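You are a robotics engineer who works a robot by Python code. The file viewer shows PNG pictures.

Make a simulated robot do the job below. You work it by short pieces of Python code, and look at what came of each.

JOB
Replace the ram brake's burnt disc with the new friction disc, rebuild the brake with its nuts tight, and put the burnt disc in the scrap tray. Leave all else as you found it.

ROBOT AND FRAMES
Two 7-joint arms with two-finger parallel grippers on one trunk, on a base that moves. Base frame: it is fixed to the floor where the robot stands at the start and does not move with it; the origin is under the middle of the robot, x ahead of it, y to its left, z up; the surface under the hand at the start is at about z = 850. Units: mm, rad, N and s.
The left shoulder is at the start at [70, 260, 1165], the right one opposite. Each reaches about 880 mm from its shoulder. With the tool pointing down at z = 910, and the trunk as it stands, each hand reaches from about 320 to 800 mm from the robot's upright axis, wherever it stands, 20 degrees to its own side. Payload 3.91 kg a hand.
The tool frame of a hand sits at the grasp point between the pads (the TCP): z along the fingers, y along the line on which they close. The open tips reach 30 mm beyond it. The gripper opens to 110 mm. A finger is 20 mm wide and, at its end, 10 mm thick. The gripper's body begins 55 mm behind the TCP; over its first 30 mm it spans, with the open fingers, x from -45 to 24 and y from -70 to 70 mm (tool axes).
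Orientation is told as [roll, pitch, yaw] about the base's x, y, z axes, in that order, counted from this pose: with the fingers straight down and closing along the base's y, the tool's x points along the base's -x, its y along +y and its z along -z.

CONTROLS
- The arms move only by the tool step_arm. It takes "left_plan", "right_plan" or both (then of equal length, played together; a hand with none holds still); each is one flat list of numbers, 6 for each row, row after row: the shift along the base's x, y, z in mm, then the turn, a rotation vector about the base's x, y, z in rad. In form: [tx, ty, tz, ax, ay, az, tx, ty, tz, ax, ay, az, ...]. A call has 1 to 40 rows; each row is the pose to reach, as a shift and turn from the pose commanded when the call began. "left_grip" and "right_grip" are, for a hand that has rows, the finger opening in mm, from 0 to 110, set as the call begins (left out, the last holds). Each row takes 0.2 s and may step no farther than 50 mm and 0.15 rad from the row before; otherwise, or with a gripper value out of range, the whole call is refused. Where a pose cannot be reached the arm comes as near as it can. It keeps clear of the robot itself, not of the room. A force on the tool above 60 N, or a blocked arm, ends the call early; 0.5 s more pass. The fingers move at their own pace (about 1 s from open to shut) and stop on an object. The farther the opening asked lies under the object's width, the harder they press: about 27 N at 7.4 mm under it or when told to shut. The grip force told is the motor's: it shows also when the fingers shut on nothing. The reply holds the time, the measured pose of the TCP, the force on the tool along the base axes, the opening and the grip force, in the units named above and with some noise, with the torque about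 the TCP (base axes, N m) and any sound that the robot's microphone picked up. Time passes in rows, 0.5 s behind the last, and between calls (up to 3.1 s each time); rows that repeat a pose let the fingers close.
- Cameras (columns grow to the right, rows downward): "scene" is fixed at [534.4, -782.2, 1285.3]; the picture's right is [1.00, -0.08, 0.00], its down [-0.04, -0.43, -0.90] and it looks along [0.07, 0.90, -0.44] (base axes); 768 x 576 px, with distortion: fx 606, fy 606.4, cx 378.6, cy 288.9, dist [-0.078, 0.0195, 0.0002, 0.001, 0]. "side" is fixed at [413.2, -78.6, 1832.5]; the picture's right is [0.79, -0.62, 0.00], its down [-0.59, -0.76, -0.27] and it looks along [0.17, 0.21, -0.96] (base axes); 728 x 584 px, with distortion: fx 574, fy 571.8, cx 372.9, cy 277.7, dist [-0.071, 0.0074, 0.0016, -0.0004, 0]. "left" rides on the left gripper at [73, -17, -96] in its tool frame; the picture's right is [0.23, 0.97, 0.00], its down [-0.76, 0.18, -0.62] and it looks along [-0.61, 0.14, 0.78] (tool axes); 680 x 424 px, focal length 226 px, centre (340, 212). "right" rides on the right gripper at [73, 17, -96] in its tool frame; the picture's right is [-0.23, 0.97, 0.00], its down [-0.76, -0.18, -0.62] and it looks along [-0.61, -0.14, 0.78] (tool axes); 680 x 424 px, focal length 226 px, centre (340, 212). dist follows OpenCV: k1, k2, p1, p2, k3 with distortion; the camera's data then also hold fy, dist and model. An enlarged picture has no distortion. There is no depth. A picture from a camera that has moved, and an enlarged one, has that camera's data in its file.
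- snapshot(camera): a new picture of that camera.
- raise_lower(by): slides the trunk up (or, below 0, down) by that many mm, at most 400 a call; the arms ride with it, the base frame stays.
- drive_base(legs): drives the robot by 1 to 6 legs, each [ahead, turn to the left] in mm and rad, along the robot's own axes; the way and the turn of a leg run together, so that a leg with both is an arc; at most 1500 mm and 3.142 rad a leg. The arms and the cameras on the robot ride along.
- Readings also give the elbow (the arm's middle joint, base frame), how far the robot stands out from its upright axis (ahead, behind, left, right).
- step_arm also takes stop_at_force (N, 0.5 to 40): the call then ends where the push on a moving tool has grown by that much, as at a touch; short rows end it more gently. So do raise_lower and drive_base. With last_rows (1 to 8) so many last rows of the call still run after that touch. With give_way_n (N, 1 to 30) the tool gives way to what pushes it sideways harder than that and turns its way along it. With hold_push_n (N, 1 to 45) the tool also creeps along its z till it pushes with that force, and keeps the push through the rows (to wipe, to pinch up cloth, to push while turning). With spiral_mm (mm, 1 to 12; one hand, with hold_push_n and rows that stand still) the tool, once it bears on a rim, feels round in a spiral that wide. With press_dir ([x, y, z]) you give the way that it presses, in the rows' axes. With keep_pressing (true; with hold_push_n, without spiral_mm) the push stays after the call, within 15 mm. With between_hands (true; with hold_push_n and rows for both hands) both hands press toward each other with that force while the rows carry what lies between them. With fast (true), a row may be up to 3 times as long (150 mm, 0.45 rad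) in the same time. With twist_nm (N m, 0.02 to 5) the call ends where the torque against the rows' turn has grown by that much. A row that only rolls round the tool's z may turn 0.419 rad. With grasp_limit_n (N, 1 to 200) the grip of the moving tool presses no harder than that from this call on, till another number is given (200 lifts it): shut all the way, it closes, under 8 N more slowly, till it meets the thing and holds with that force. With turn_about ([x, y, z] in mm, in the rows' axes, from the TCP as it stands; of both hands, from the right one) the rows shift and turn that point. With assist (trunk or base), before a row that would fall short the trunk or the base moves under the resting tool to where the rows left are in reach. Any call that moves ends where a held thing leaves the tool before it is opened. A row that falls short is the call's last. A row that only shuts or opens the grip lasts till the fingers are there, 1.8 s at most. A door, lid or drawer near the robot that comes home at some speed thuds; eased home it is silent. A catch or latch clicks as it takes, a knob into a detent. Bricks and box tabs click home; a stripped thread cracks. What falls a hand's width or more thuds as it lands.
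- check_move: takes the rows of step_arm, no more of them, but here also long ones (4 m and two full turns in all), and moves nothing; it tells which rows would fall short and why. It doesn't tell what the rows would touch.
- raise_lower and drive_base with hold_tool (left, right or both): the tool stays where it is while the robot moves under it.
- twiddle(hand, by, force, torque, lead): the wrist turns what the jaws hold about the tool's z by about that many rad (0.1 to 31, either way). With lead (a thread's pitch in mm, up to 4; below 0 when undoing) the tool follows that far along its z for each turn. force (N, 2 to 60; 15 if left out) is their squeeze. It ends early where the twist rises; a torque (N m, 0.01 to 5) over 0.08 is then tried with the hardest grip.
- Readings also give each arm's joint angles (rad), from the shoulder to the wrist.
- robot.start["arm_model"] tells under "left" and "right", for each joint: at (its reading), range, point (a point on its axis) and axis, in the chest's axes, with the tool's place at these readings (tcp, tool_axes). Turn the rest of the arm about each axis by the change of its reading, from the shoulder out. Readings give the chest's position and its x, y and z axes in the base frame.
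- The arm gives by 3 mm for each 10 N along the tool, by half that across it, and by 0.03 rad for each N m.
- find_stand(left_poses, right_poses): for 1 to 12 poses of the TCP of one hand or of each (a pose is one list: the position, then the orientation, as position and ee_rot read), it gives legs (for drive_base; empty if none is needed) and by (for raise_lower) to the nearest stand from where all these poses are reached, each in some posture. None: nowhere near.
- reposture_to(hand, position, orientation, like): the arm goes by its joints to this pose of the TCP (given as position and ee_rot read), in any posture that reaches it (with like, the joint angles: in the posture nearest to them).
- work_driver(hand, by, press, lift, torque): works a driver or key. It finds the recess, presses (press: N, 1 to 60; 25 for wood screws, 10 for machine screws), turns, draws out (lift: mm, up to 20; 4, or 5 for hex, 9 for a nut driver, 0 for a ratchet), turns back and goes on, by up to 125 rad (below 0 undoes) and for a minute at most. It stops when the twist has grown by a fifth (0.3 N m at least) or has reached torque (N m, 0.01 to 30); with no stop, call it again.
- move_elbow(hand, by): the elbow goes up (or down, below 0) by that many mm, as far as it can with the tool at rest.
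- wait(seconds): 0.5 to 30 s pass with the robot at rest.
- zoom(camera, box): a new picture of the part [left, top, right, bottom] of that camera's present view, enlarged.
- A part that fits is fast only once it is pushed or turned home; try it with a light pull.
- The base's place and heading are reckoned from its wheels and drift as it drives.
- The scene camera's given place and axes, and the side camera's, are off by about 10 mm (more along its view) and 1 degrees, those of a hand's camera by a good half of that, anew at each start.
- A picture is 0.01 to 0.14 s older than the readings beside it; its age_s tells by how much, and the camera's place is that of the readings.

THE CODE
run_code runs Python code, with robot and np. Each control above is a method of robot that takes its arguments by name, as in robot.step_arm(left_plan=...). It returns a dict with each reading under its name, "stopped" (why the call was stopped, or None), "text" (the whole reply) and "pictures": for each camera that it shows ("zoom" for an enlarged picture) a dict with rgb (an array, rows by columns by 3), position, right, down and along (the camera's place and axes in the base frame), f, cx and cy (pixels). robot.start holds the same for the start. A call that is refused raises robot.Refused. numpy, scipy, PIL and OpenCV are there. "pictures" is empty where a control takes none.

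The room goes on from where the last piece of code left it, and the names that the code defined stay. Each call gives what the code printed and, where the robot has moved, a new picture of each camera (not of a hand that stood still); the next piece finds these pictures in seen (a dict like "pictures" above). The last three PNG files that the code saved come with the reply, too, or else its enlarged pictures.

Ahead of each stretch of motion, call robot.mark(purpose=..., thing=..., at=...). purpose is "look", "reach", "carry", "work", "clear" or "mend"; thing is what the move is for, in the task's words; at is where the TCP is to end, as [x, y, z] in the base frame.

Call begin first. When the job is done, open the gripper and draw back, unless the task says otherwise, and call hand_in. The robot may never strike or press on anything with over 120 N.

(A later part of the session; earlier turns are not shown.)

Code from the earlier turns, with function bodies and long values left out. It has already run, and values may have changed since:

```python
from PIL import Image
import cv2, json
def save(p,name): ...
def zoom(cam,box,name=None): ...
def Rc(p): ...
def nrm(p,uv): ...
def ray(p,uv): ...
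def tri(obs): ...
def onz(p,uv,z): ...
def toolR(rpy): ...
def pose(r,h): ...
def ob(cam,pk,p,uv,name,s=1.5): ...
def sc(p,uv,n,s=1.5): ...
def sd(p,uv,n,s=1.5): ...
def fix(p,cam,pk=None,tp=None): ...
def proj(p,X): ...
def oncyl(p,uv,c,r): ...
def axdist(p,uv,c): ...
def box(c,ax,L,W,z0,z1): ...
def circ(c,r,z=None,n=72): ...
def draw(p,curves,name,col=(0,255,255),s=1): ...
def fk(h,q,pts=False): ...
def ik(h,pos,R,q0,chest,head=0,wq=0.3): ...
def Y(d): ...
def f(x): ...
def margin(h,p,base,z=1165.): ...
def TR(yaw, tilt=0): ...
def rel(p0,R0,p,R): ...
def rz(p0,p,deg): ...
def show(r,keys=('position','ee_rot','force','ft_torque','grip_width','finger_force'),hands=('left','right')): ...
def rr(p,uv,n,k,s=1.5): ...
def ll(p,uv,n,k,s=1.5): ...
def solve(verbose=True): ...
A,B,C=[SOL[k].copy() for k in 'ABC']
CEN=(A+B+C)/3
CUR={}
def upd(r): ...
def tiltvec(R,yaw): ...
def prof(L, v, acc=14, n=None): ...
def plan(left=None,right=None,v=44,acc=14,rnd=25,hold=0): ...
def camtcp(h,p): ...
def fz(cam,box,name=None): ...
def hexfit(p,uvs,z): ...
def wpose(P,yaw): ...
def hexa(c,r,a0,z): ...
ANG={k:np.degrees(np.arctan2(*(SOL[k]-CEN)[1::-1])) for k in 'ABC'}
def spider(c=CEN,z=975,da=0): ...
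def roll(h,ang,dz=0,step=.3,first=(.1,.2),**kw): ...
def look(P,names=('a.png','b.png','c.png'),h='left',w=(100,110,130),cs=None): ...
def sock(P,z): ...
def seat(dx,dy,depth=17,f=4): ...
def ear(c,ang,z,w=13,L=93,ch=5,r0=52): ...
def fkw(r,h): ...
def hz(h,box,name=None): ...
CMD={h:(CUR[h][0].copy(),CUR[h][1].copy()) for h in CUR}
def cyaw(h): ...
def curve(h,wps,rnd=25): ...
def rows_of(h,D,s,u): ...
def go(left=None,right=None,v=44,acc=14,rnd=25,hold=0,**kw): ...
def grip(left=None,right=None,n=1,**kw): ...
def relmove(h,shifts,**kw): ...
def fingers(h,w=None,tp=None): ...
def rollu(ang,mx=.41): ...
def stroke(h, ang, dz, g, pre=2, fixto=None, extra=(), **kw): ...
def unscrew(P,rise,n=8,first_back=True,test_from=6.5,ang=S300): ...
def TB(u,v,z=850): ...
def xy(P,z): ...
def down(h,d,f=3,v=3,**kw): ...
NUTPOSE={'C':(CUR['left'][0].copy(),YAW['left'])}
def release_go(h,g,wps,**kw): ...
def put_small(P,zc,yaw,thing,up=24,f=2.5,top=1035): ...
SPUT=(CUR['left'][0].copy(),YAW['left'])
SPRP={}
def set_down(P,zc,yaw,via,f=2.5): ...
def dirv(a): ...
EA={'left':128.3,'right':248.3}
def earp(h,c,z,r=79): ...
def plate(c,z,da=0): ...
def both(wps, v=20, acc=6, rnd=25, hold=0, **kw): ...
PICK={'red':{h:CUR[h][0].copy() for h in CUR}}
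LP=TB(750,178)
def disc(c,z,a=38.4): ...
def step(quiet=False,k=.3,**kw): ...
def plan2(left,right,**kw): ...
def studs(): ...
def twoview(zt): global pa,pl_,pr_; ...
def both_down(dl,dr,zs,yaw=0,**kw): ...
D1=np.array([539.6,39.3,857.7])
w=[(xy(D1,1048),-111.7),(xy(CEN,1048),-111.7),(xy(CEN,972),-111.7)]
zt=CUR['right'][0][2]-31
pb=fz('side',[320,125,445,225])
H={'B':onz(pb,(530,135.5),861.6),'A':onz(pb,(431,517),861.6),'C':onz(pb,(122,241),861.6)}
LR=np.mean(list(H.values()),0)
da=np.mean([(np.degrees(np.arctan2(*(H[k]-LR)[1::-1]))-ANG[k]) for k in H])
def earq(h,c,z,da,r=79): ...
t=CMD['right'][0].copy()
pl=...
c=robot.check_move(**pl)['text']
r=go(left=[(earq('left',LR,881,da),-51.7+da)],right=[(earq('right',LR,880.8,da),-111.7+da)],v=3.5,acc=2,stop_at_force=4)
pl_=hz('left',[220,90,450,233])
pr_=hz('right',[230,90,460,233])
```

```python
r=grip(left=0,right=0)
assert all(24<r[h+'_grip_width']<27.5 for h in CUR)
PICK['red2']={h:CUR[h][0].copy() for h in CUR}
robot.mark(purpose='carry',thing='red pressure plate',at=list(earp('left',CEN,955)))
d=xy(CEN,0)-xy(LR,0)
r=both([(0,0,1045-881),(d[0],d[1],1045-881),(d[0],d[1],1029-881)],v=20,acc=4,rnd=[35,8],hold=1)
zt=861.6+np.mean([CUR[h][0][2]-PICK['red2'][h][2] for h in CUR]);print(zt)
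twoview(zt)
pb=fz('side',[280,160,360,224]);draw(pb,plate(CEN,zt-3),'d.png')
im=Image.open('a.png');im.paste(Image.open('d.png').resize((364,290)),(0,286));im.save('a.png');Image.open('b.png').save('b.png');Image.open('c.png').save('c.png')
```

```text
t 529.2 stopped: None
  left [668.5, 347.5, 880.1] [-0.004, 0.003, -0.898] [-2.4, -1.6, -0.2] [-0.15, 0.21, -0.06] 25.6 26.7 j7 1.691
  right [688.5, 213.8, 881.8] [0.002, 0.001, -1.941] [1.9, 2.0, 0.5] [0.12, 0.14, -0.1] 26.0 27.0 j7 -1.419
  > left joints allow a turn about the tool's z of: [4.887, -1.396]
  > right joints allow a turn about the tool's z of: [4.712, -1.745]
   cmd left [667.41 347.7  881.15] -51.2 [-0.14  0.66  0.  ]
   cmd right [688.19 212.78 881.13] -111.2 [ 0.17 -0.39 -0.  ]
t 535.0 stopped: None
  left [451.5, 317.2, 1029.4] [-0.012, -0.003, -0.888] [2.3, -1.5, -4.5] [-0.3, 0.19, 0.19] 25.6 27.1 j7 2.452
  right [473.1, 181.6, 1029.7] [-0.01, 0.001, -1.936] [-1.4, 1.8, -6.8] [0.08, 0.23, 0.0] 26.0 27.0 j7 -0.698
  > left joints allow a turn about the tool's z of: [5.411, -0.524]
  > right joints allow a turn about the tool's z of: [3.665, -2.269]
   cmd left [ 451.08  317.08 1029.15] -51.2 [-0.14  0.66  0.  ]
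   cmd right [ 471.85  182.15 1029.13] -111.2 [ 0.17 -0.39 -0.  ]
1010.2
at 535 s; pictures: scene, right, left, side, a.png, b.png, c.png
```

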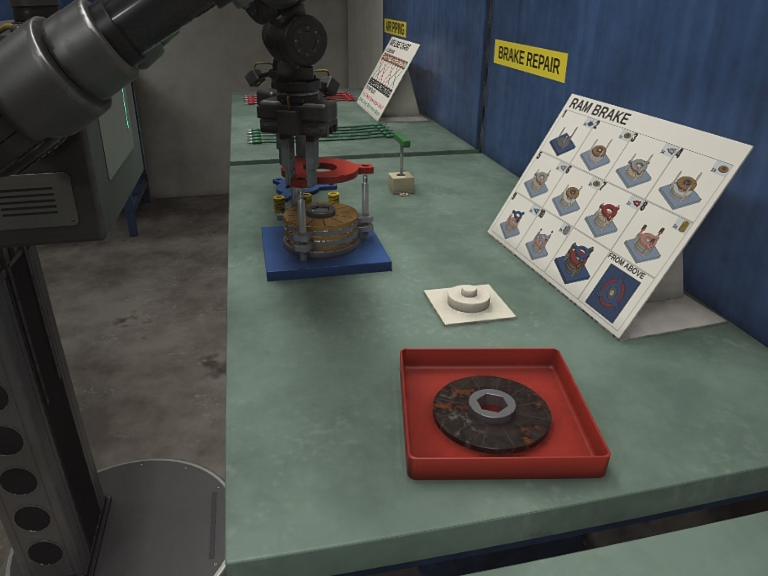

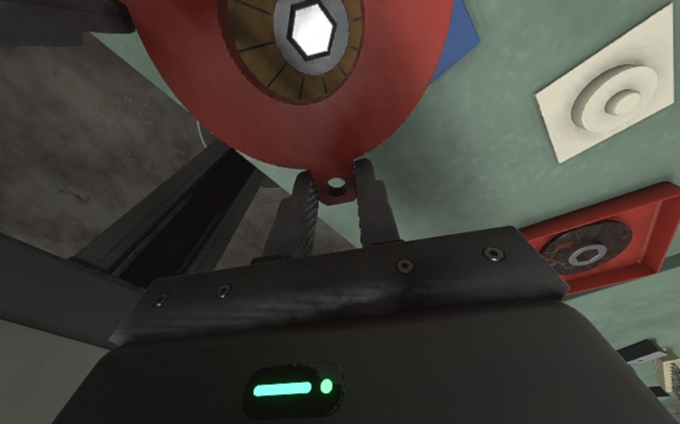

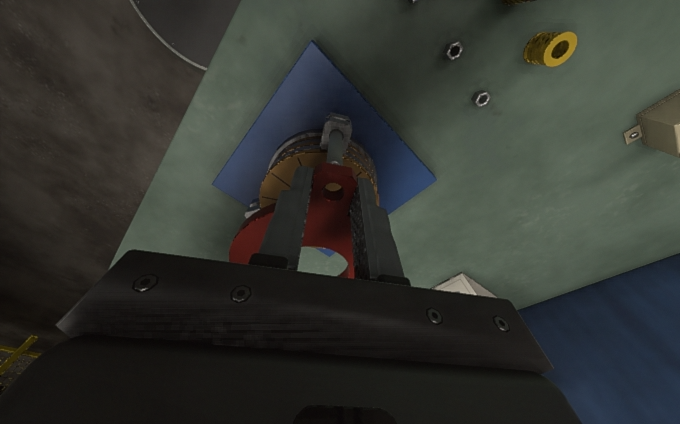

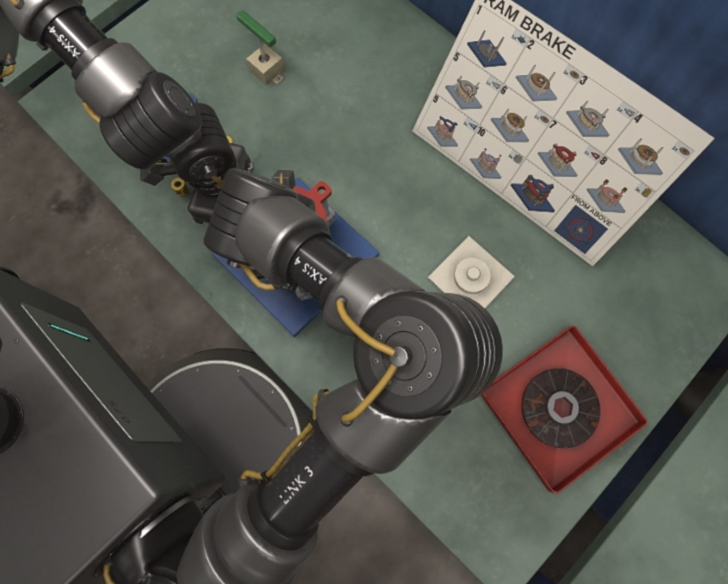

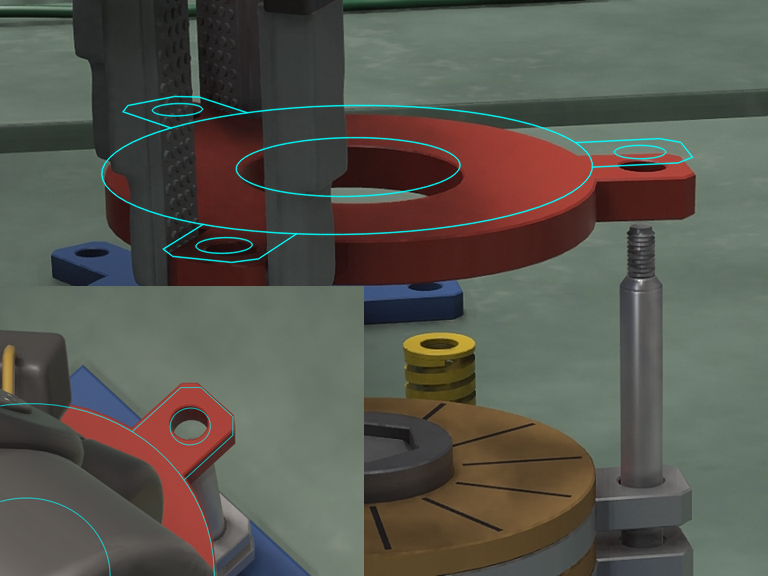

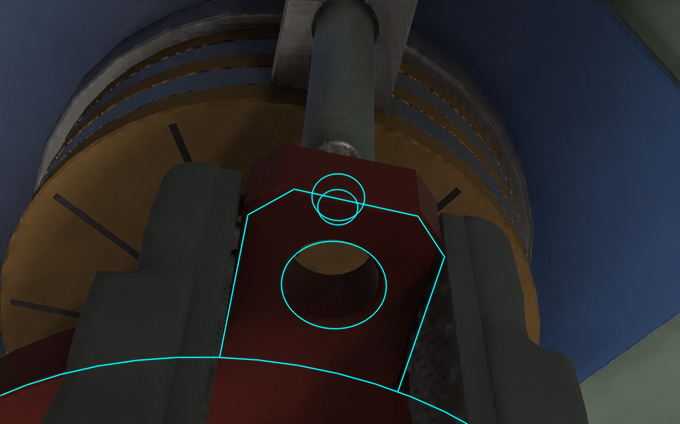

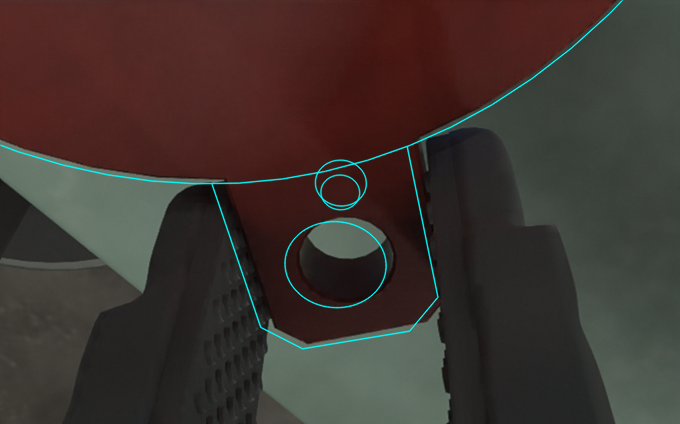

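```python
r=both_down((0,0,0),(-1.4,.2,0),[1,2.5,5,8,12,16,19,21.5,24,26.5,29,32,36,40,44,48,52,56,60,64,67,70,72,74,75.5],yaw=-.01,stop_at_force=11)
zt=861.6+np.mean([CUR[h][0][2]-PICK['red2'][h][2] for h in CUR]);print(zt)
pa=fz('scene',[265,175,385,265]);draw(pa,plate(CEN,935.3),'a.png')
```

```text
t 540.5 stopped: None
  left [452.2, 317.1, 954.9] [0.003, -0.004, -0.907] [-2.9, 0.2, 0.1] [0.01, -0.07, 0.0] 25.6 27.2 j7 2.452
  right [470.7, 181.8, 956.4] [0.008, 0.004, -1.951] [2.9, -1.5, 0.4] [0.01, -0.21, -0.18] 26.0 26.5 j7 -0.651
  > left joints allow a turn about the tool's z of: [5.411, -0.524]
  > right joints allow a turn about the tool's z of: [3.665, -2.443]
   cmd left [451.08 317.08 953.65] -51.8 [-0.14  0.66  0.  ]
   cmd right [470.45 182.35 953.63] -111.7 [ 0.17 -0.39 -0.  ]
936.3
at 541 s; pictures: scene, right, left, side, a.png
```

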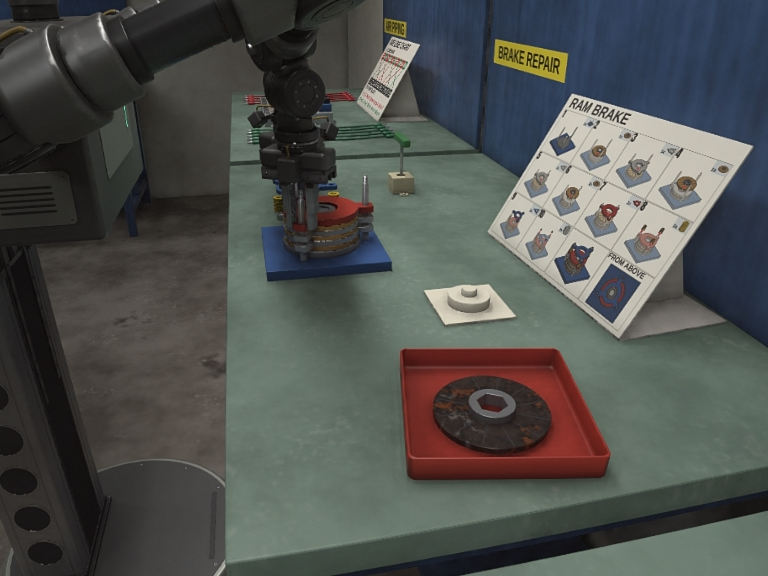

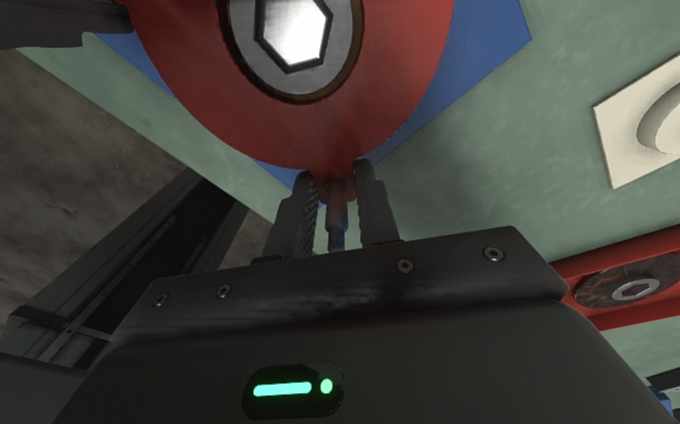

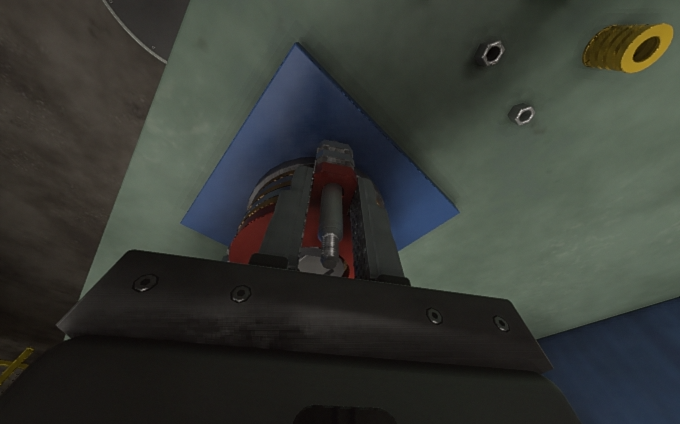

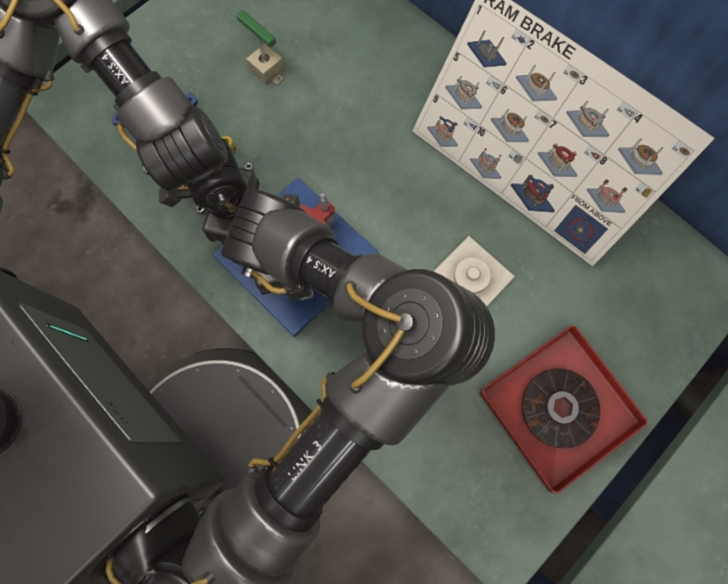

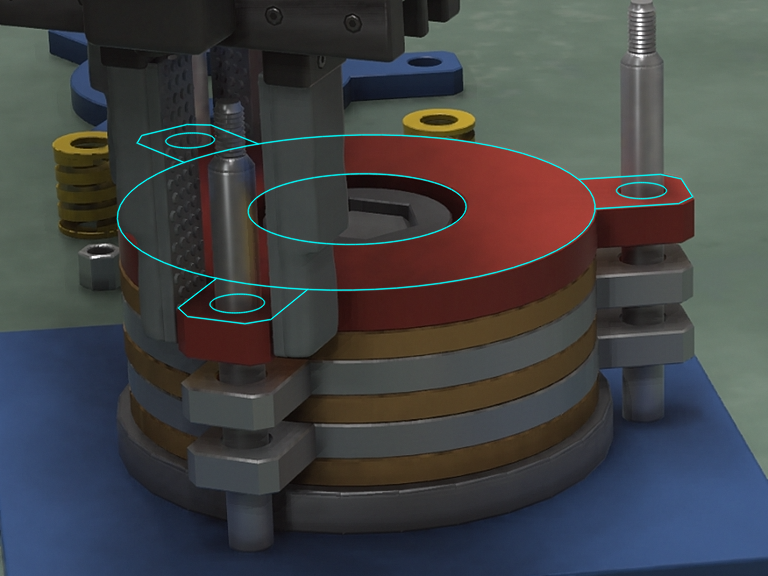

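```python
pb=fz('side',[160,125,270,213])
cs=[circ(SPRP[k][0],12.2,879.7) for k in 'ABC']+[circ(SPRP[k][0],7,879.7) for k in 'ABC']+[hexa(NUTPOSE[k][0],7.5,8.4,861.7) for k in 'ABC']
draw(pb,cs,'b.png');print(SPRP,NUTPOSE,SPUT)
robot.mark(purpose='clear',thing='red pressure plate',at=list(earp('left',CEN,1030)))
pl=plan(left=[(earp('left',CEN,1015),-51.7)],right=[(earp('right',CEN,1015),-111.7)])
for h in ('left','right'): pl[h+'_plan']=[0.]*18+pl[h+'_plan']
r=step(**pl,left_grip=40,right_grip=42,quiet=True,k=.5)
P=SPRP['B'][0]
robot.mark(purpose='reach',thing='spring',at=list(xy(P,889)))
pl=plan(left=[(earp('left',CEN,1045),-51.7),(xy(P,1000),-51.6),(xy(P,920),-51.6)],right=[(earp('right',CEN,1055),-111.7),([660,0,1080],-111.7)],rnd=[15,40],hold=1)
c=robot.check_move(**pl)['text'];print(c);assert c.startswith('every')
r=step(**pl,k=.4)
pc=hz('left',[200,60,470,228]);draw(pc,cs+fingers('left'),'c.png')
```

```text
{'C': (array([403.4, 493. , 886.6]), np.float64(-51.8526804593395)), 'A': (array([462.7, 503.8, 888. ]), np.float64(-51.33701844372176)), 'B': (array([520.9, 510.9, 891.6]), np.float64(-51.738088900313336))} {'C': (array([410.8, 434.3, 882. ]), np.float64(-51.56620156177409)), 'A': (array([471. , 443.6, 880.3]), np.float64(-51.56620156177409)), 'B': (array([530.1, 452.3, 881. ]), np.float64(-51.27972266420868))} (array([435. , 635. , 880.3]), np.float64(-51.33701844372176))
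every row is in reach
t 546.4 stopped: None
  left [519.5, 509.5, 919.3] [0.0, -0.001, -0.905] [0.2, 0.0, 0.4] [0.03, 0.02, 0.01] 39.8 0.1 j7 1.759
  right [658.7, -0.9, 1082.1] [0.004, 0.002, -1.951] [0.6, -0.7, -0.6] [0.0, 0.02, -0.01] 41.7 0.1 j7 -1.541
  > left joints allow a turn about the tool's z of: [4.712, -1.222]
  > right joints allow a turn about the tool's z of: [4.538, -1.571]
   cmd left [520.34 510.34 919.72] -51.7 [-0.31 -0.25 -0.  ]
   cmd right [ 659.48   -0.36 1080.84] -111.7 [ 0.15 -1.78 -0.  ]
at 546 s; pictures: scene, right, left, side, b.png, c.png
```

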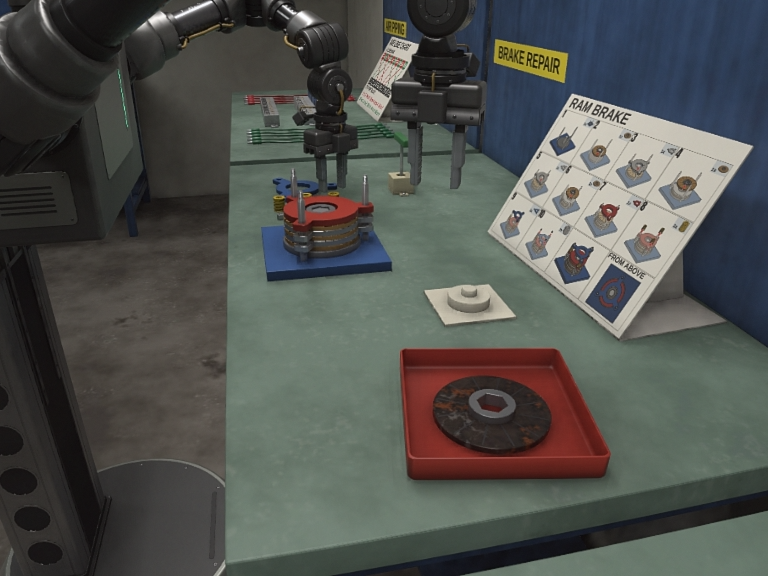

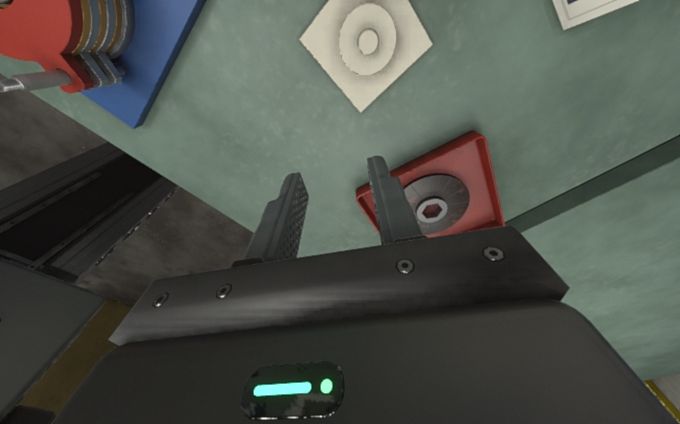

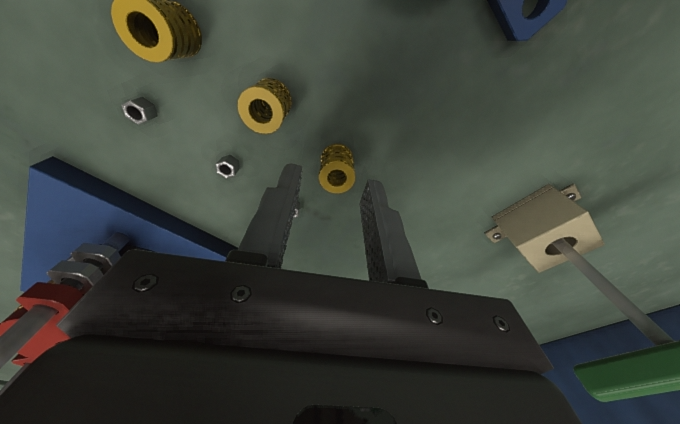

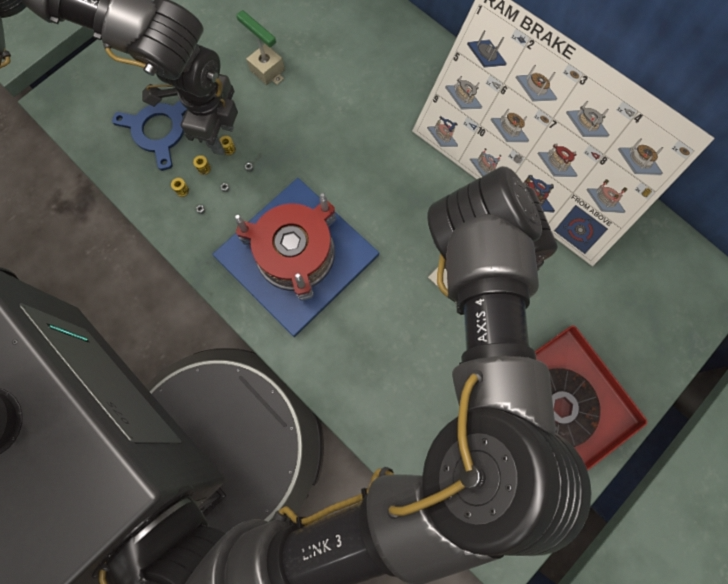

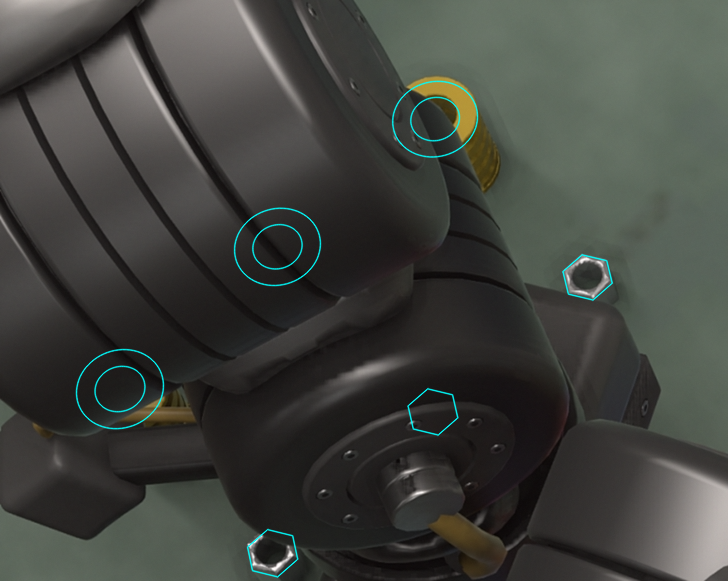

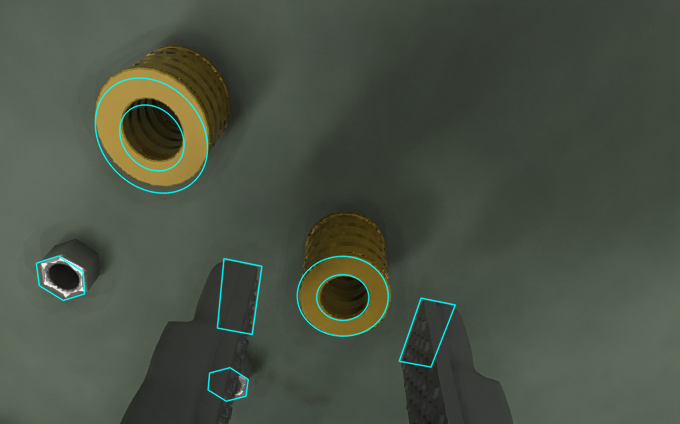

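```python
def ringtop(p,P,z,R=12.2):
    # fit the centre of a spring's top ring from edges along rays
    im=np.asarray(p['rgb']).astype(float);g=cv2.GaussianBlur(im[...,0]+im[...,1]-1.2*im[...,2],(0,0),1)
    from scipy.ndimage import map_coordinates as mc
    best=None
    a=np.linspace(0,2*np.pi,48,endpoint=False)
    for dx in np.arange(-4,4.01,.25):
        for dy in np.arange(-4,4.01,.25):
            c=np.array([P[0]+dx,P[1]+dy]);v=[]
            for rr_ in (R-.7,R+.7,7.7,6.3):
                uv=proj(p,np.c_[c[0]+rr_*np.cos(a),c[1]+rr_*np.sin(a),np.full(48,z)]);v.append(mc(g,[uv[:,1],uv[:,0]],order=1).mean())
            s=v[0]-v[1]+v[2]-v[3]
            if best is None or s>best[0]: best=(s,c)
    return best[1]
pb=fz('side',[160,125,270,213])
SPX={k:ringtop(pb,SPRP[k][0],879.7) for k in 'AC'};SPX['B']=ringtop(pc,SPRP['B'][0],879.7);print(SPX,ringtop(pc,SPRP['A'][0],879.7))
draw(pb,[circ(xy(SPX[k],879.7),rr_) for k in 'ABC' for rr_ in (7,12.2)]+cs[6:],'b.png')
def spring_in(k,P):
    r=go(left=[(xy(SPX[k],889),-51.6)],v=16,acc=6,quiet=True)
    r=grip(left=20,quiet=True);z0=r['left_position'][2];print(r['left_position'],r['left_grip_width']);assert 23<r['left_grip_width']<26
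    robot.mark(purpose='carry',thing='spring',at=list(xy(P,z0+85.6)))
    r=go(left=[(xy(SPX[k],1052),-51.6),(xy(P,1052),-51.6),(xy(P,z0+145),-51.6)],rnd=[50,10],v=38,acc=9,hold=1,k=.4)
    zt=879.7+r['left_position'][2]-z0
    pa,pb,pc=look(xy(P,1000),cs=[circ(P,12.2,zt),circ(P,7,zt),circ(P,12.2,zt-30),circ(P,6,973)],w=(80,100,150),names=('a.png',None,'c.png'))
    c=ringtop(pc,P,zt);print('spring offset',c-P[:2]);return z0,c-P[:2]
z0,off=spring_in('B',B)
```

```text
{'A': array([461.2, 506.3]), 'C': array([404.15, 492.5 ]), 'B': array([521.4, 511.4])} [461.7 505.3]
[522.6, 511.7, 890.1] 23.9
t 552.1 stopped: None
  left [581.3, 267.7, 1034.6] [-0.002, -0.003, -0.894] [0.0, -0.4, -0.3] [0.02, -0.02, 0.02] 23.9 12.8 j7 2.051
  > left joints allow a turn about the tool's z of: [5.236, -1.047]
   cmd left [ 580.31  267.25 1034.9 ] -51.4 [-1.44 -0.13 -0.  ]
spring offset [1.5 0.5]
at 552 s; pictures: scene, left, side, b.png, a.png, c.png
```

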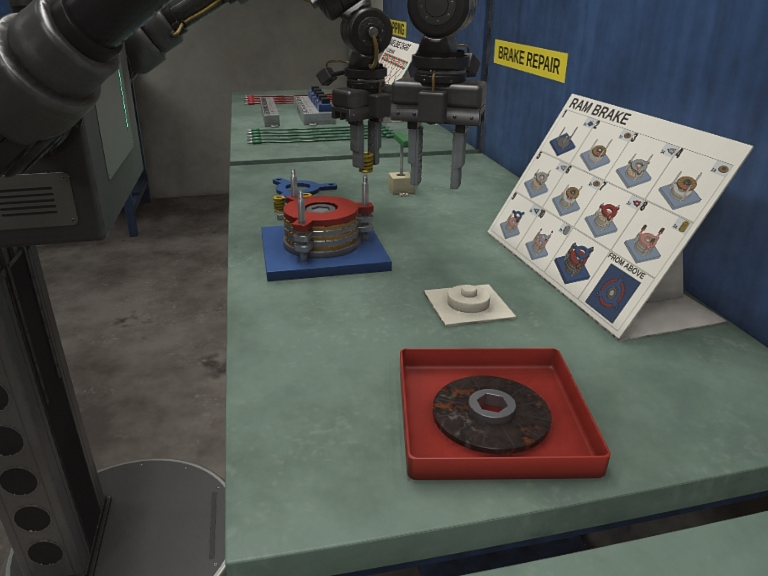

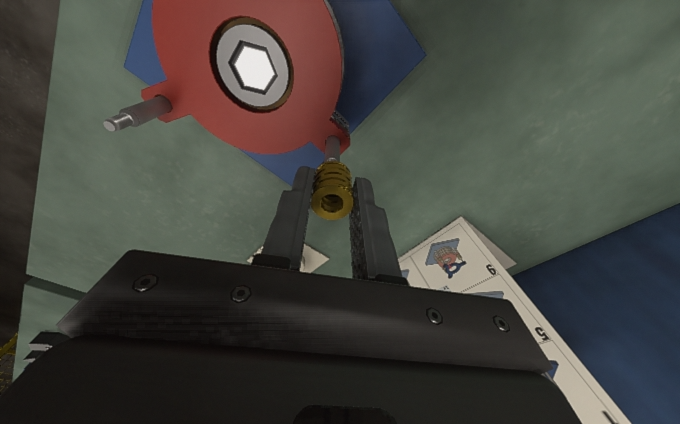

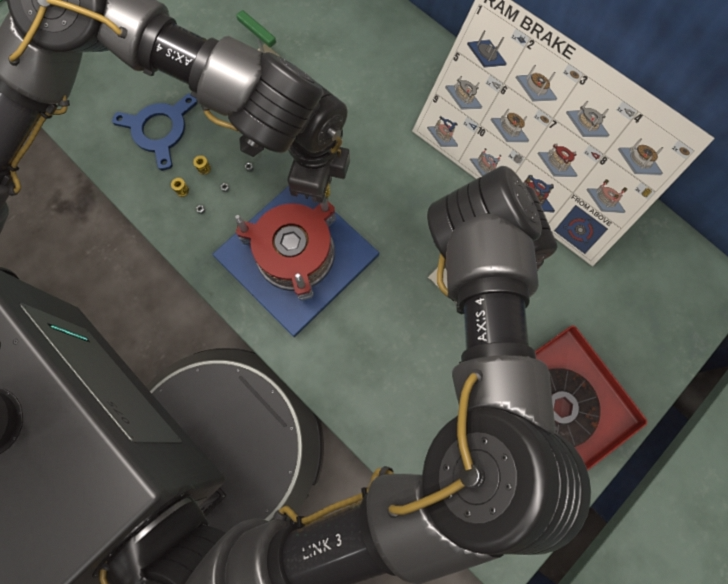

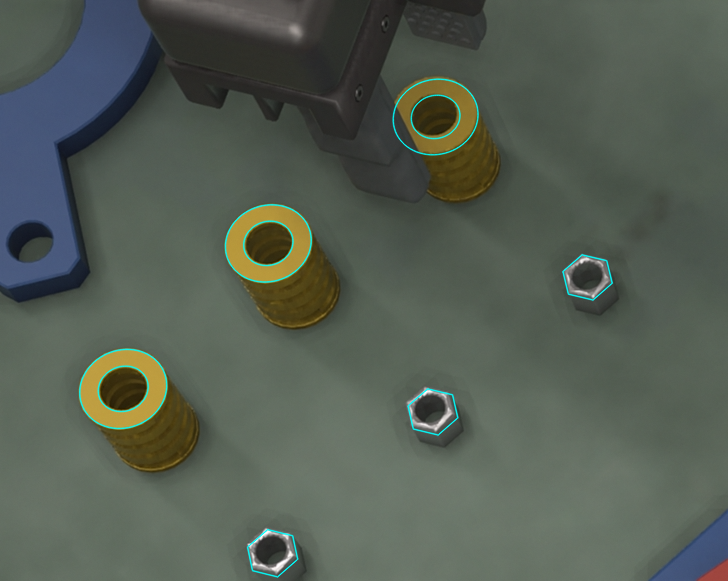

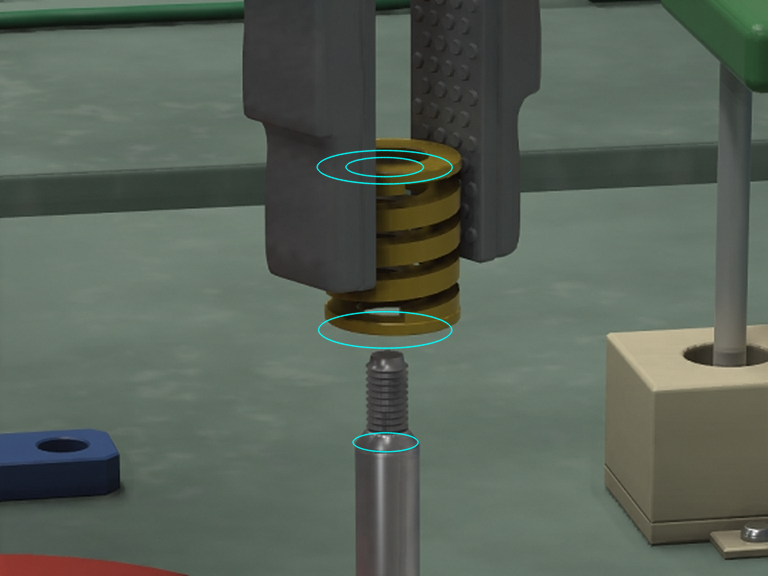

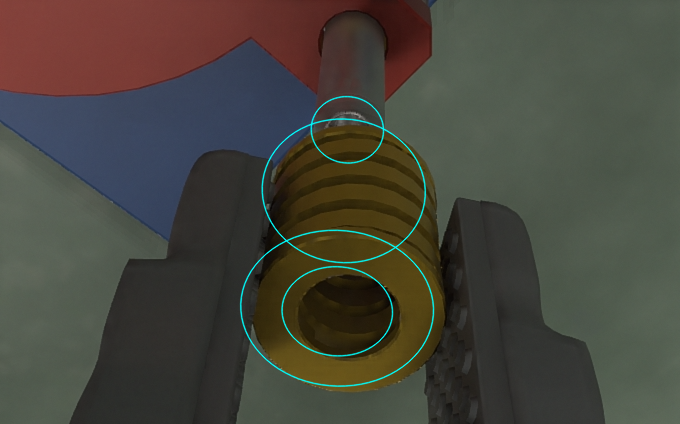

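```python
import inspect
t=CMD['left'][0].copy()
robot.mark(purpose='carry',thing='spring',at=[t[0]-1.0,t[1]-.4,975.5])
rows=[(-1.0,-.4,-3)]+[(-1.0,-.4,-z) for z in np.arange(8,62,5)]+[(-1.0,-.4,-61),(-1.0,-.4,-63)]
r=relmove('left',rows,stop_at_force=4)
pa,pb,pc=look(xy(B,960),cs=[circ(B,12.2,965),circ(B,12.2,935.3),circ(B,6,973)],w=(80,100,200),names=('a.png',None,'c.png'))
```

```text
t 555.5 stopped: stopped in row 14 (left hand): the force on the tool changed by as much as was asked; the commanded pose now lies on the row's line, as far along as the tool got
  left [579.9, 266.7, 975.2] [0.0, -0.001, -0.897] [-0.9, 1.5, 0.3] [-0.03, 0.02, 0.0] 23.9 14.1 j7 2.08
  > left joints allow a turn about the tool's z of: [5.236, -1.047]
  > stopped in row 14 (left hand): the force on the tool changed by as much as was asked; the commanded pose now lies on the row's line, as far along as the tool got
   cmd left [579.31 266.85 975.16] -51.4 [-1.44 -0.13 -0.  ]
at 555 s; pictures: scene, left, side, a.png, c.png
```

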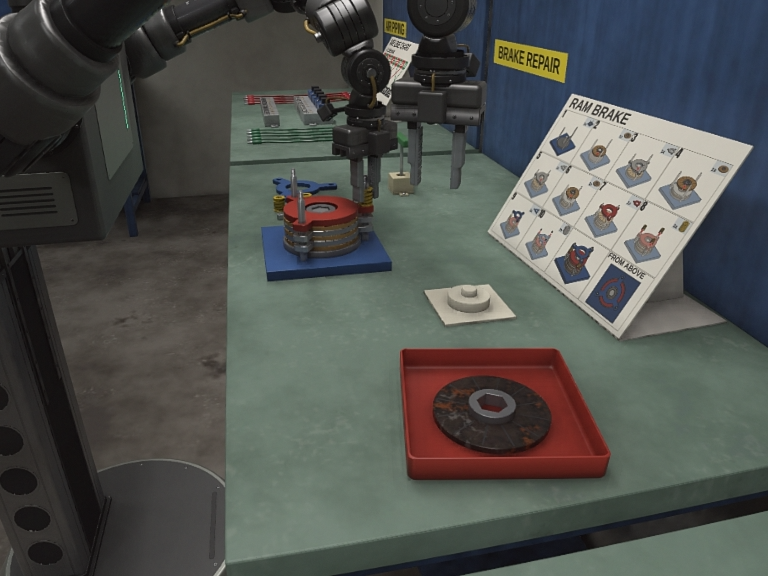

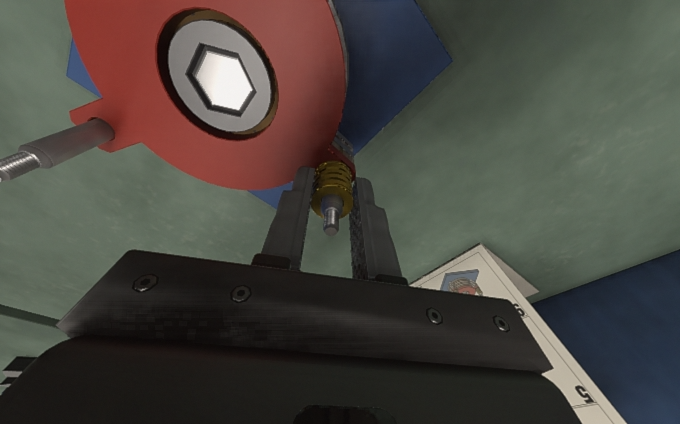

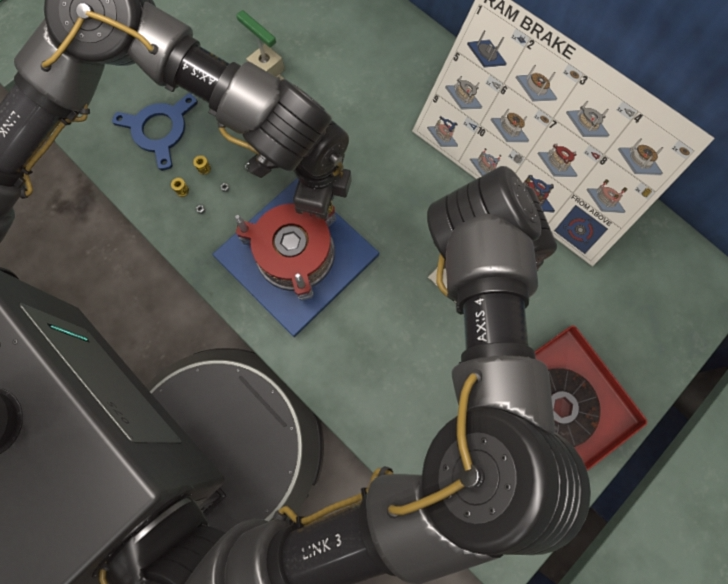

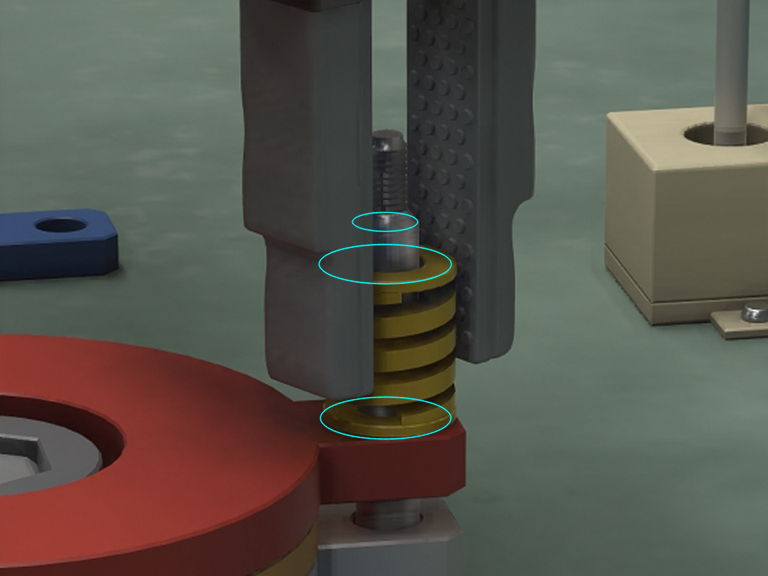

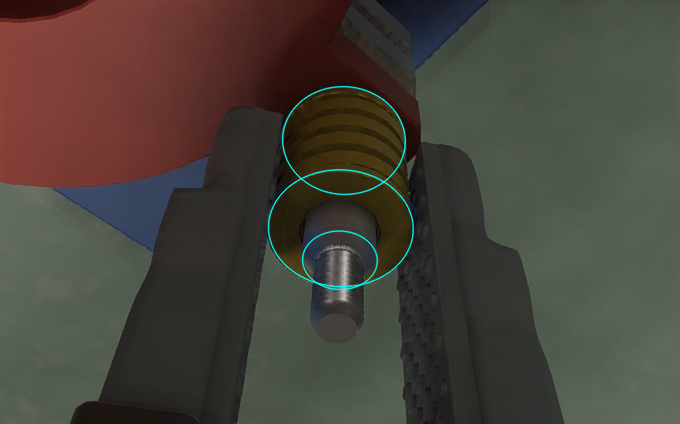

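```python
robot.mark(purpose='reach',thing='spring',at=list(xy(SPX['A'],889)))
t=CMD['left'][0]
r=release_go('left',39,[(xy(t,1045),-51.6),(xy(SPX['A'],1045),-51.6),(xy(SPX['A'],920),-51.6)],rnd=[25,60],hold=1,k=.4)
S=SPX['A']
pa,pb,pc=look(xy(S,880),cs=[circ(S,12.2,879.7),circ(S,7,879.7),circ(S,12.2,849.7)],w=(80,100,170),names=(None,None,'c.png'))
print(ringtop(pc,S,879.7),S)
```

```text
t 559.1 stopped: None
  left [460.5, 505.7, 918.9] [0.005, 0.005, -0.905] [0.5, -0.7, 0.6] [-0.03, 0.02, -0.01] 38.9 0.1 j7 1.909
  > left joints allow a turn about the tool's z of: [4.887, -1.047]
   cmd left [460.92 506.06 919.56] -51.7 [ 2.81 -0.33 -0.  ]
[461.2 504.8] [461.2 506.3]
at 559 s; pictures: scene, left, side, c.png
```

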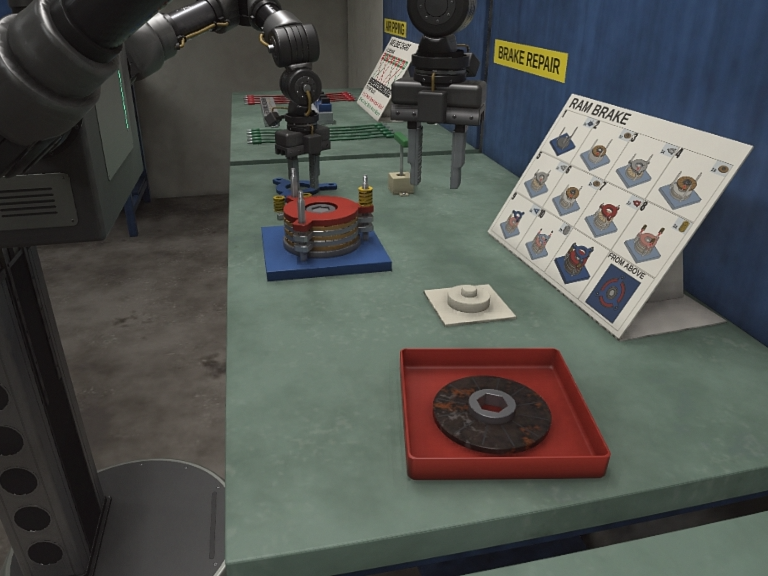

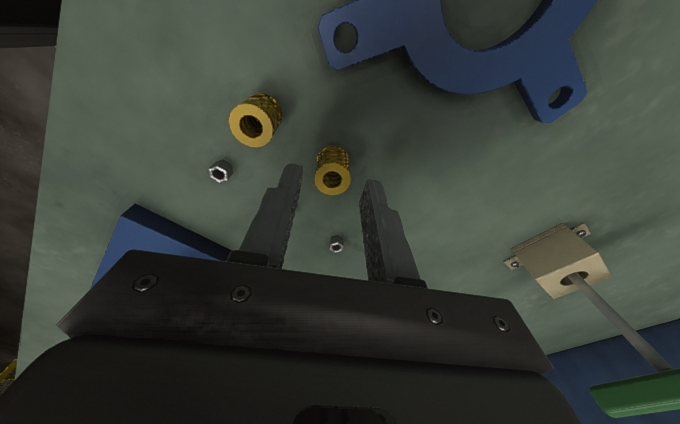

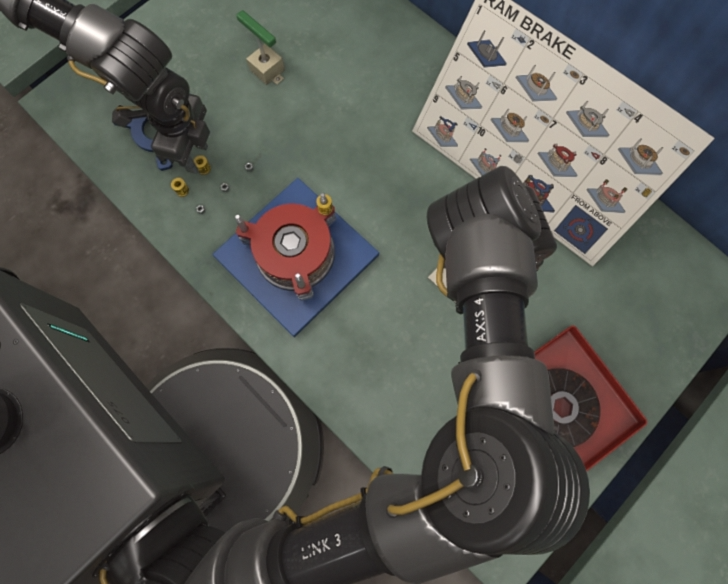

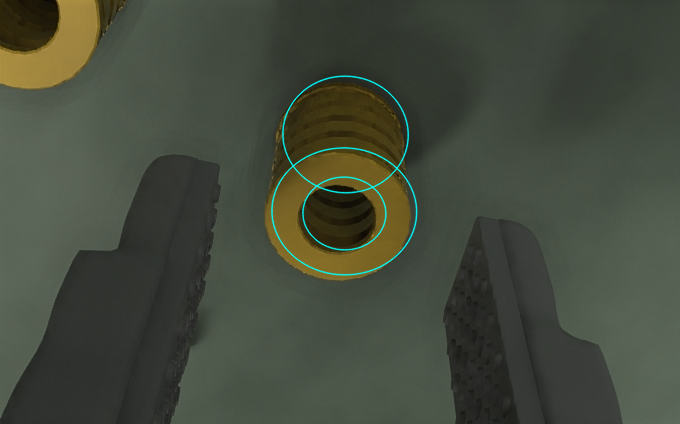

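```python
SPX['A']=np.array([461.2,505.3])
z0,off=spring_in('A',A)
```

```text
[460.8, 503.8, 888.2] 24.2
t 565.5 stopped: None
  left [471.5, 181.7, 1033.5] [0.001, 0.0, -0.901] [0.2, -0.9, -1.1] [-0.03, 0.0, 0.05] 24.0 13.7 j7 2.501
  > left joints allow a turn about the tool's z of: [5.585, -0.524]
   cmd left [ 471.14  181.31 1033.32] -51.6 [ 0.25 -0.31  0.  ]
spring offset [-1.75  2.  ]
at 566 s; pictures: scene, left, side, a.png, c.png
```

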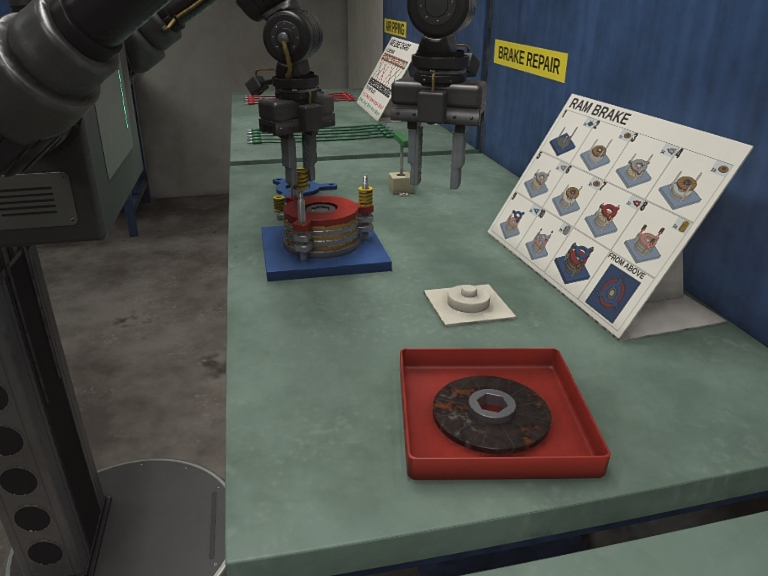

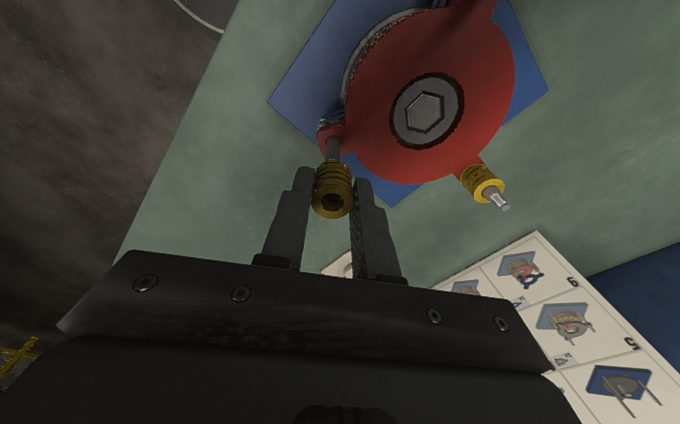

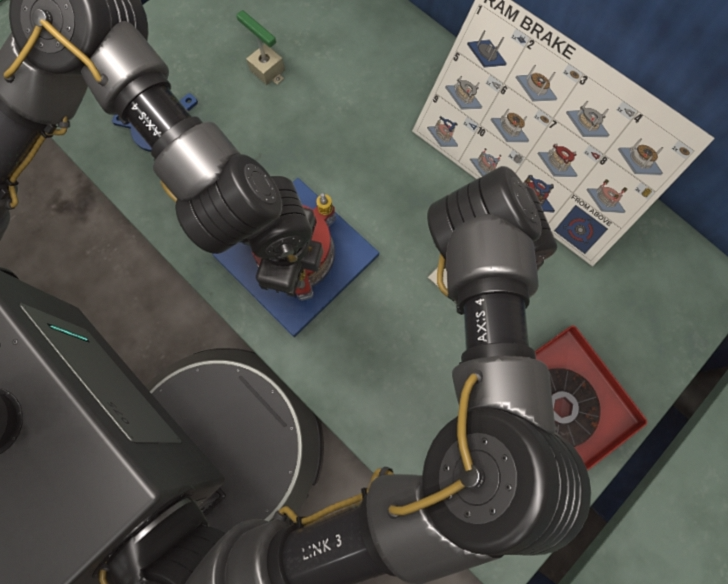

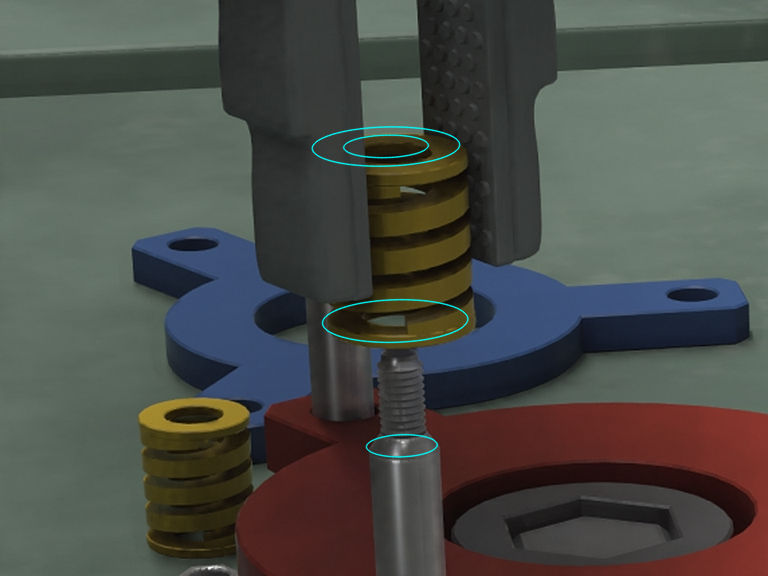

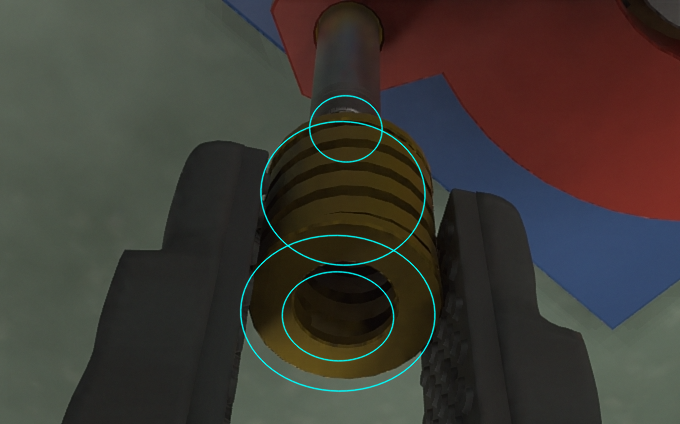

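```python
t=CMD['left'][0].copy()
robot.mark(purpose='carry',thing='spring',at=[t[0]-.3,t[1]-.8,974.5])
rows=[(-.3,-.8,-3)]+[(-.3,-.8,-z) for z in np.arange(8,57,5)]+[(-.3,-.8,-57),(-.3,-.8,-60),(-.3,-.8,-62)]
r=relmove('left',rows,stop_at_force=4)
pa,pb,pc=look(xy(A,960),cs=[circ(A,12.2,965),circ(A,12.2,935.3),circ(A,6,973)],w=(80,100,200),names=('a.png',None,None))
```

```text
t 568.6 stopped: stopped in row 13 (left hand): the force on the tool changed by as much as was asked; the commanded pose now lies on the row's line, as far along as the tool got
  left [471.2, 180.3, 978.4] [0.001, 0.0, -0.901] [-1.2, -3.1, -1.7] [-0.07, 0.02, -0.01] 24.0 12.5 j7 2.525
  > left joints allow a turn about the tool's z of: [5.236, -0.524]
  > stopped in row 13 (left hand): the force on the tool changed by as much as was asked; the commanded pose now lies on the row's line, as far along as the tool got
   cmd left [470.84 180.51 978.43] -51.6 [ 0.25 -0.31  0.  ]
at 569 s; pictures: scene, left, side, a.png
```

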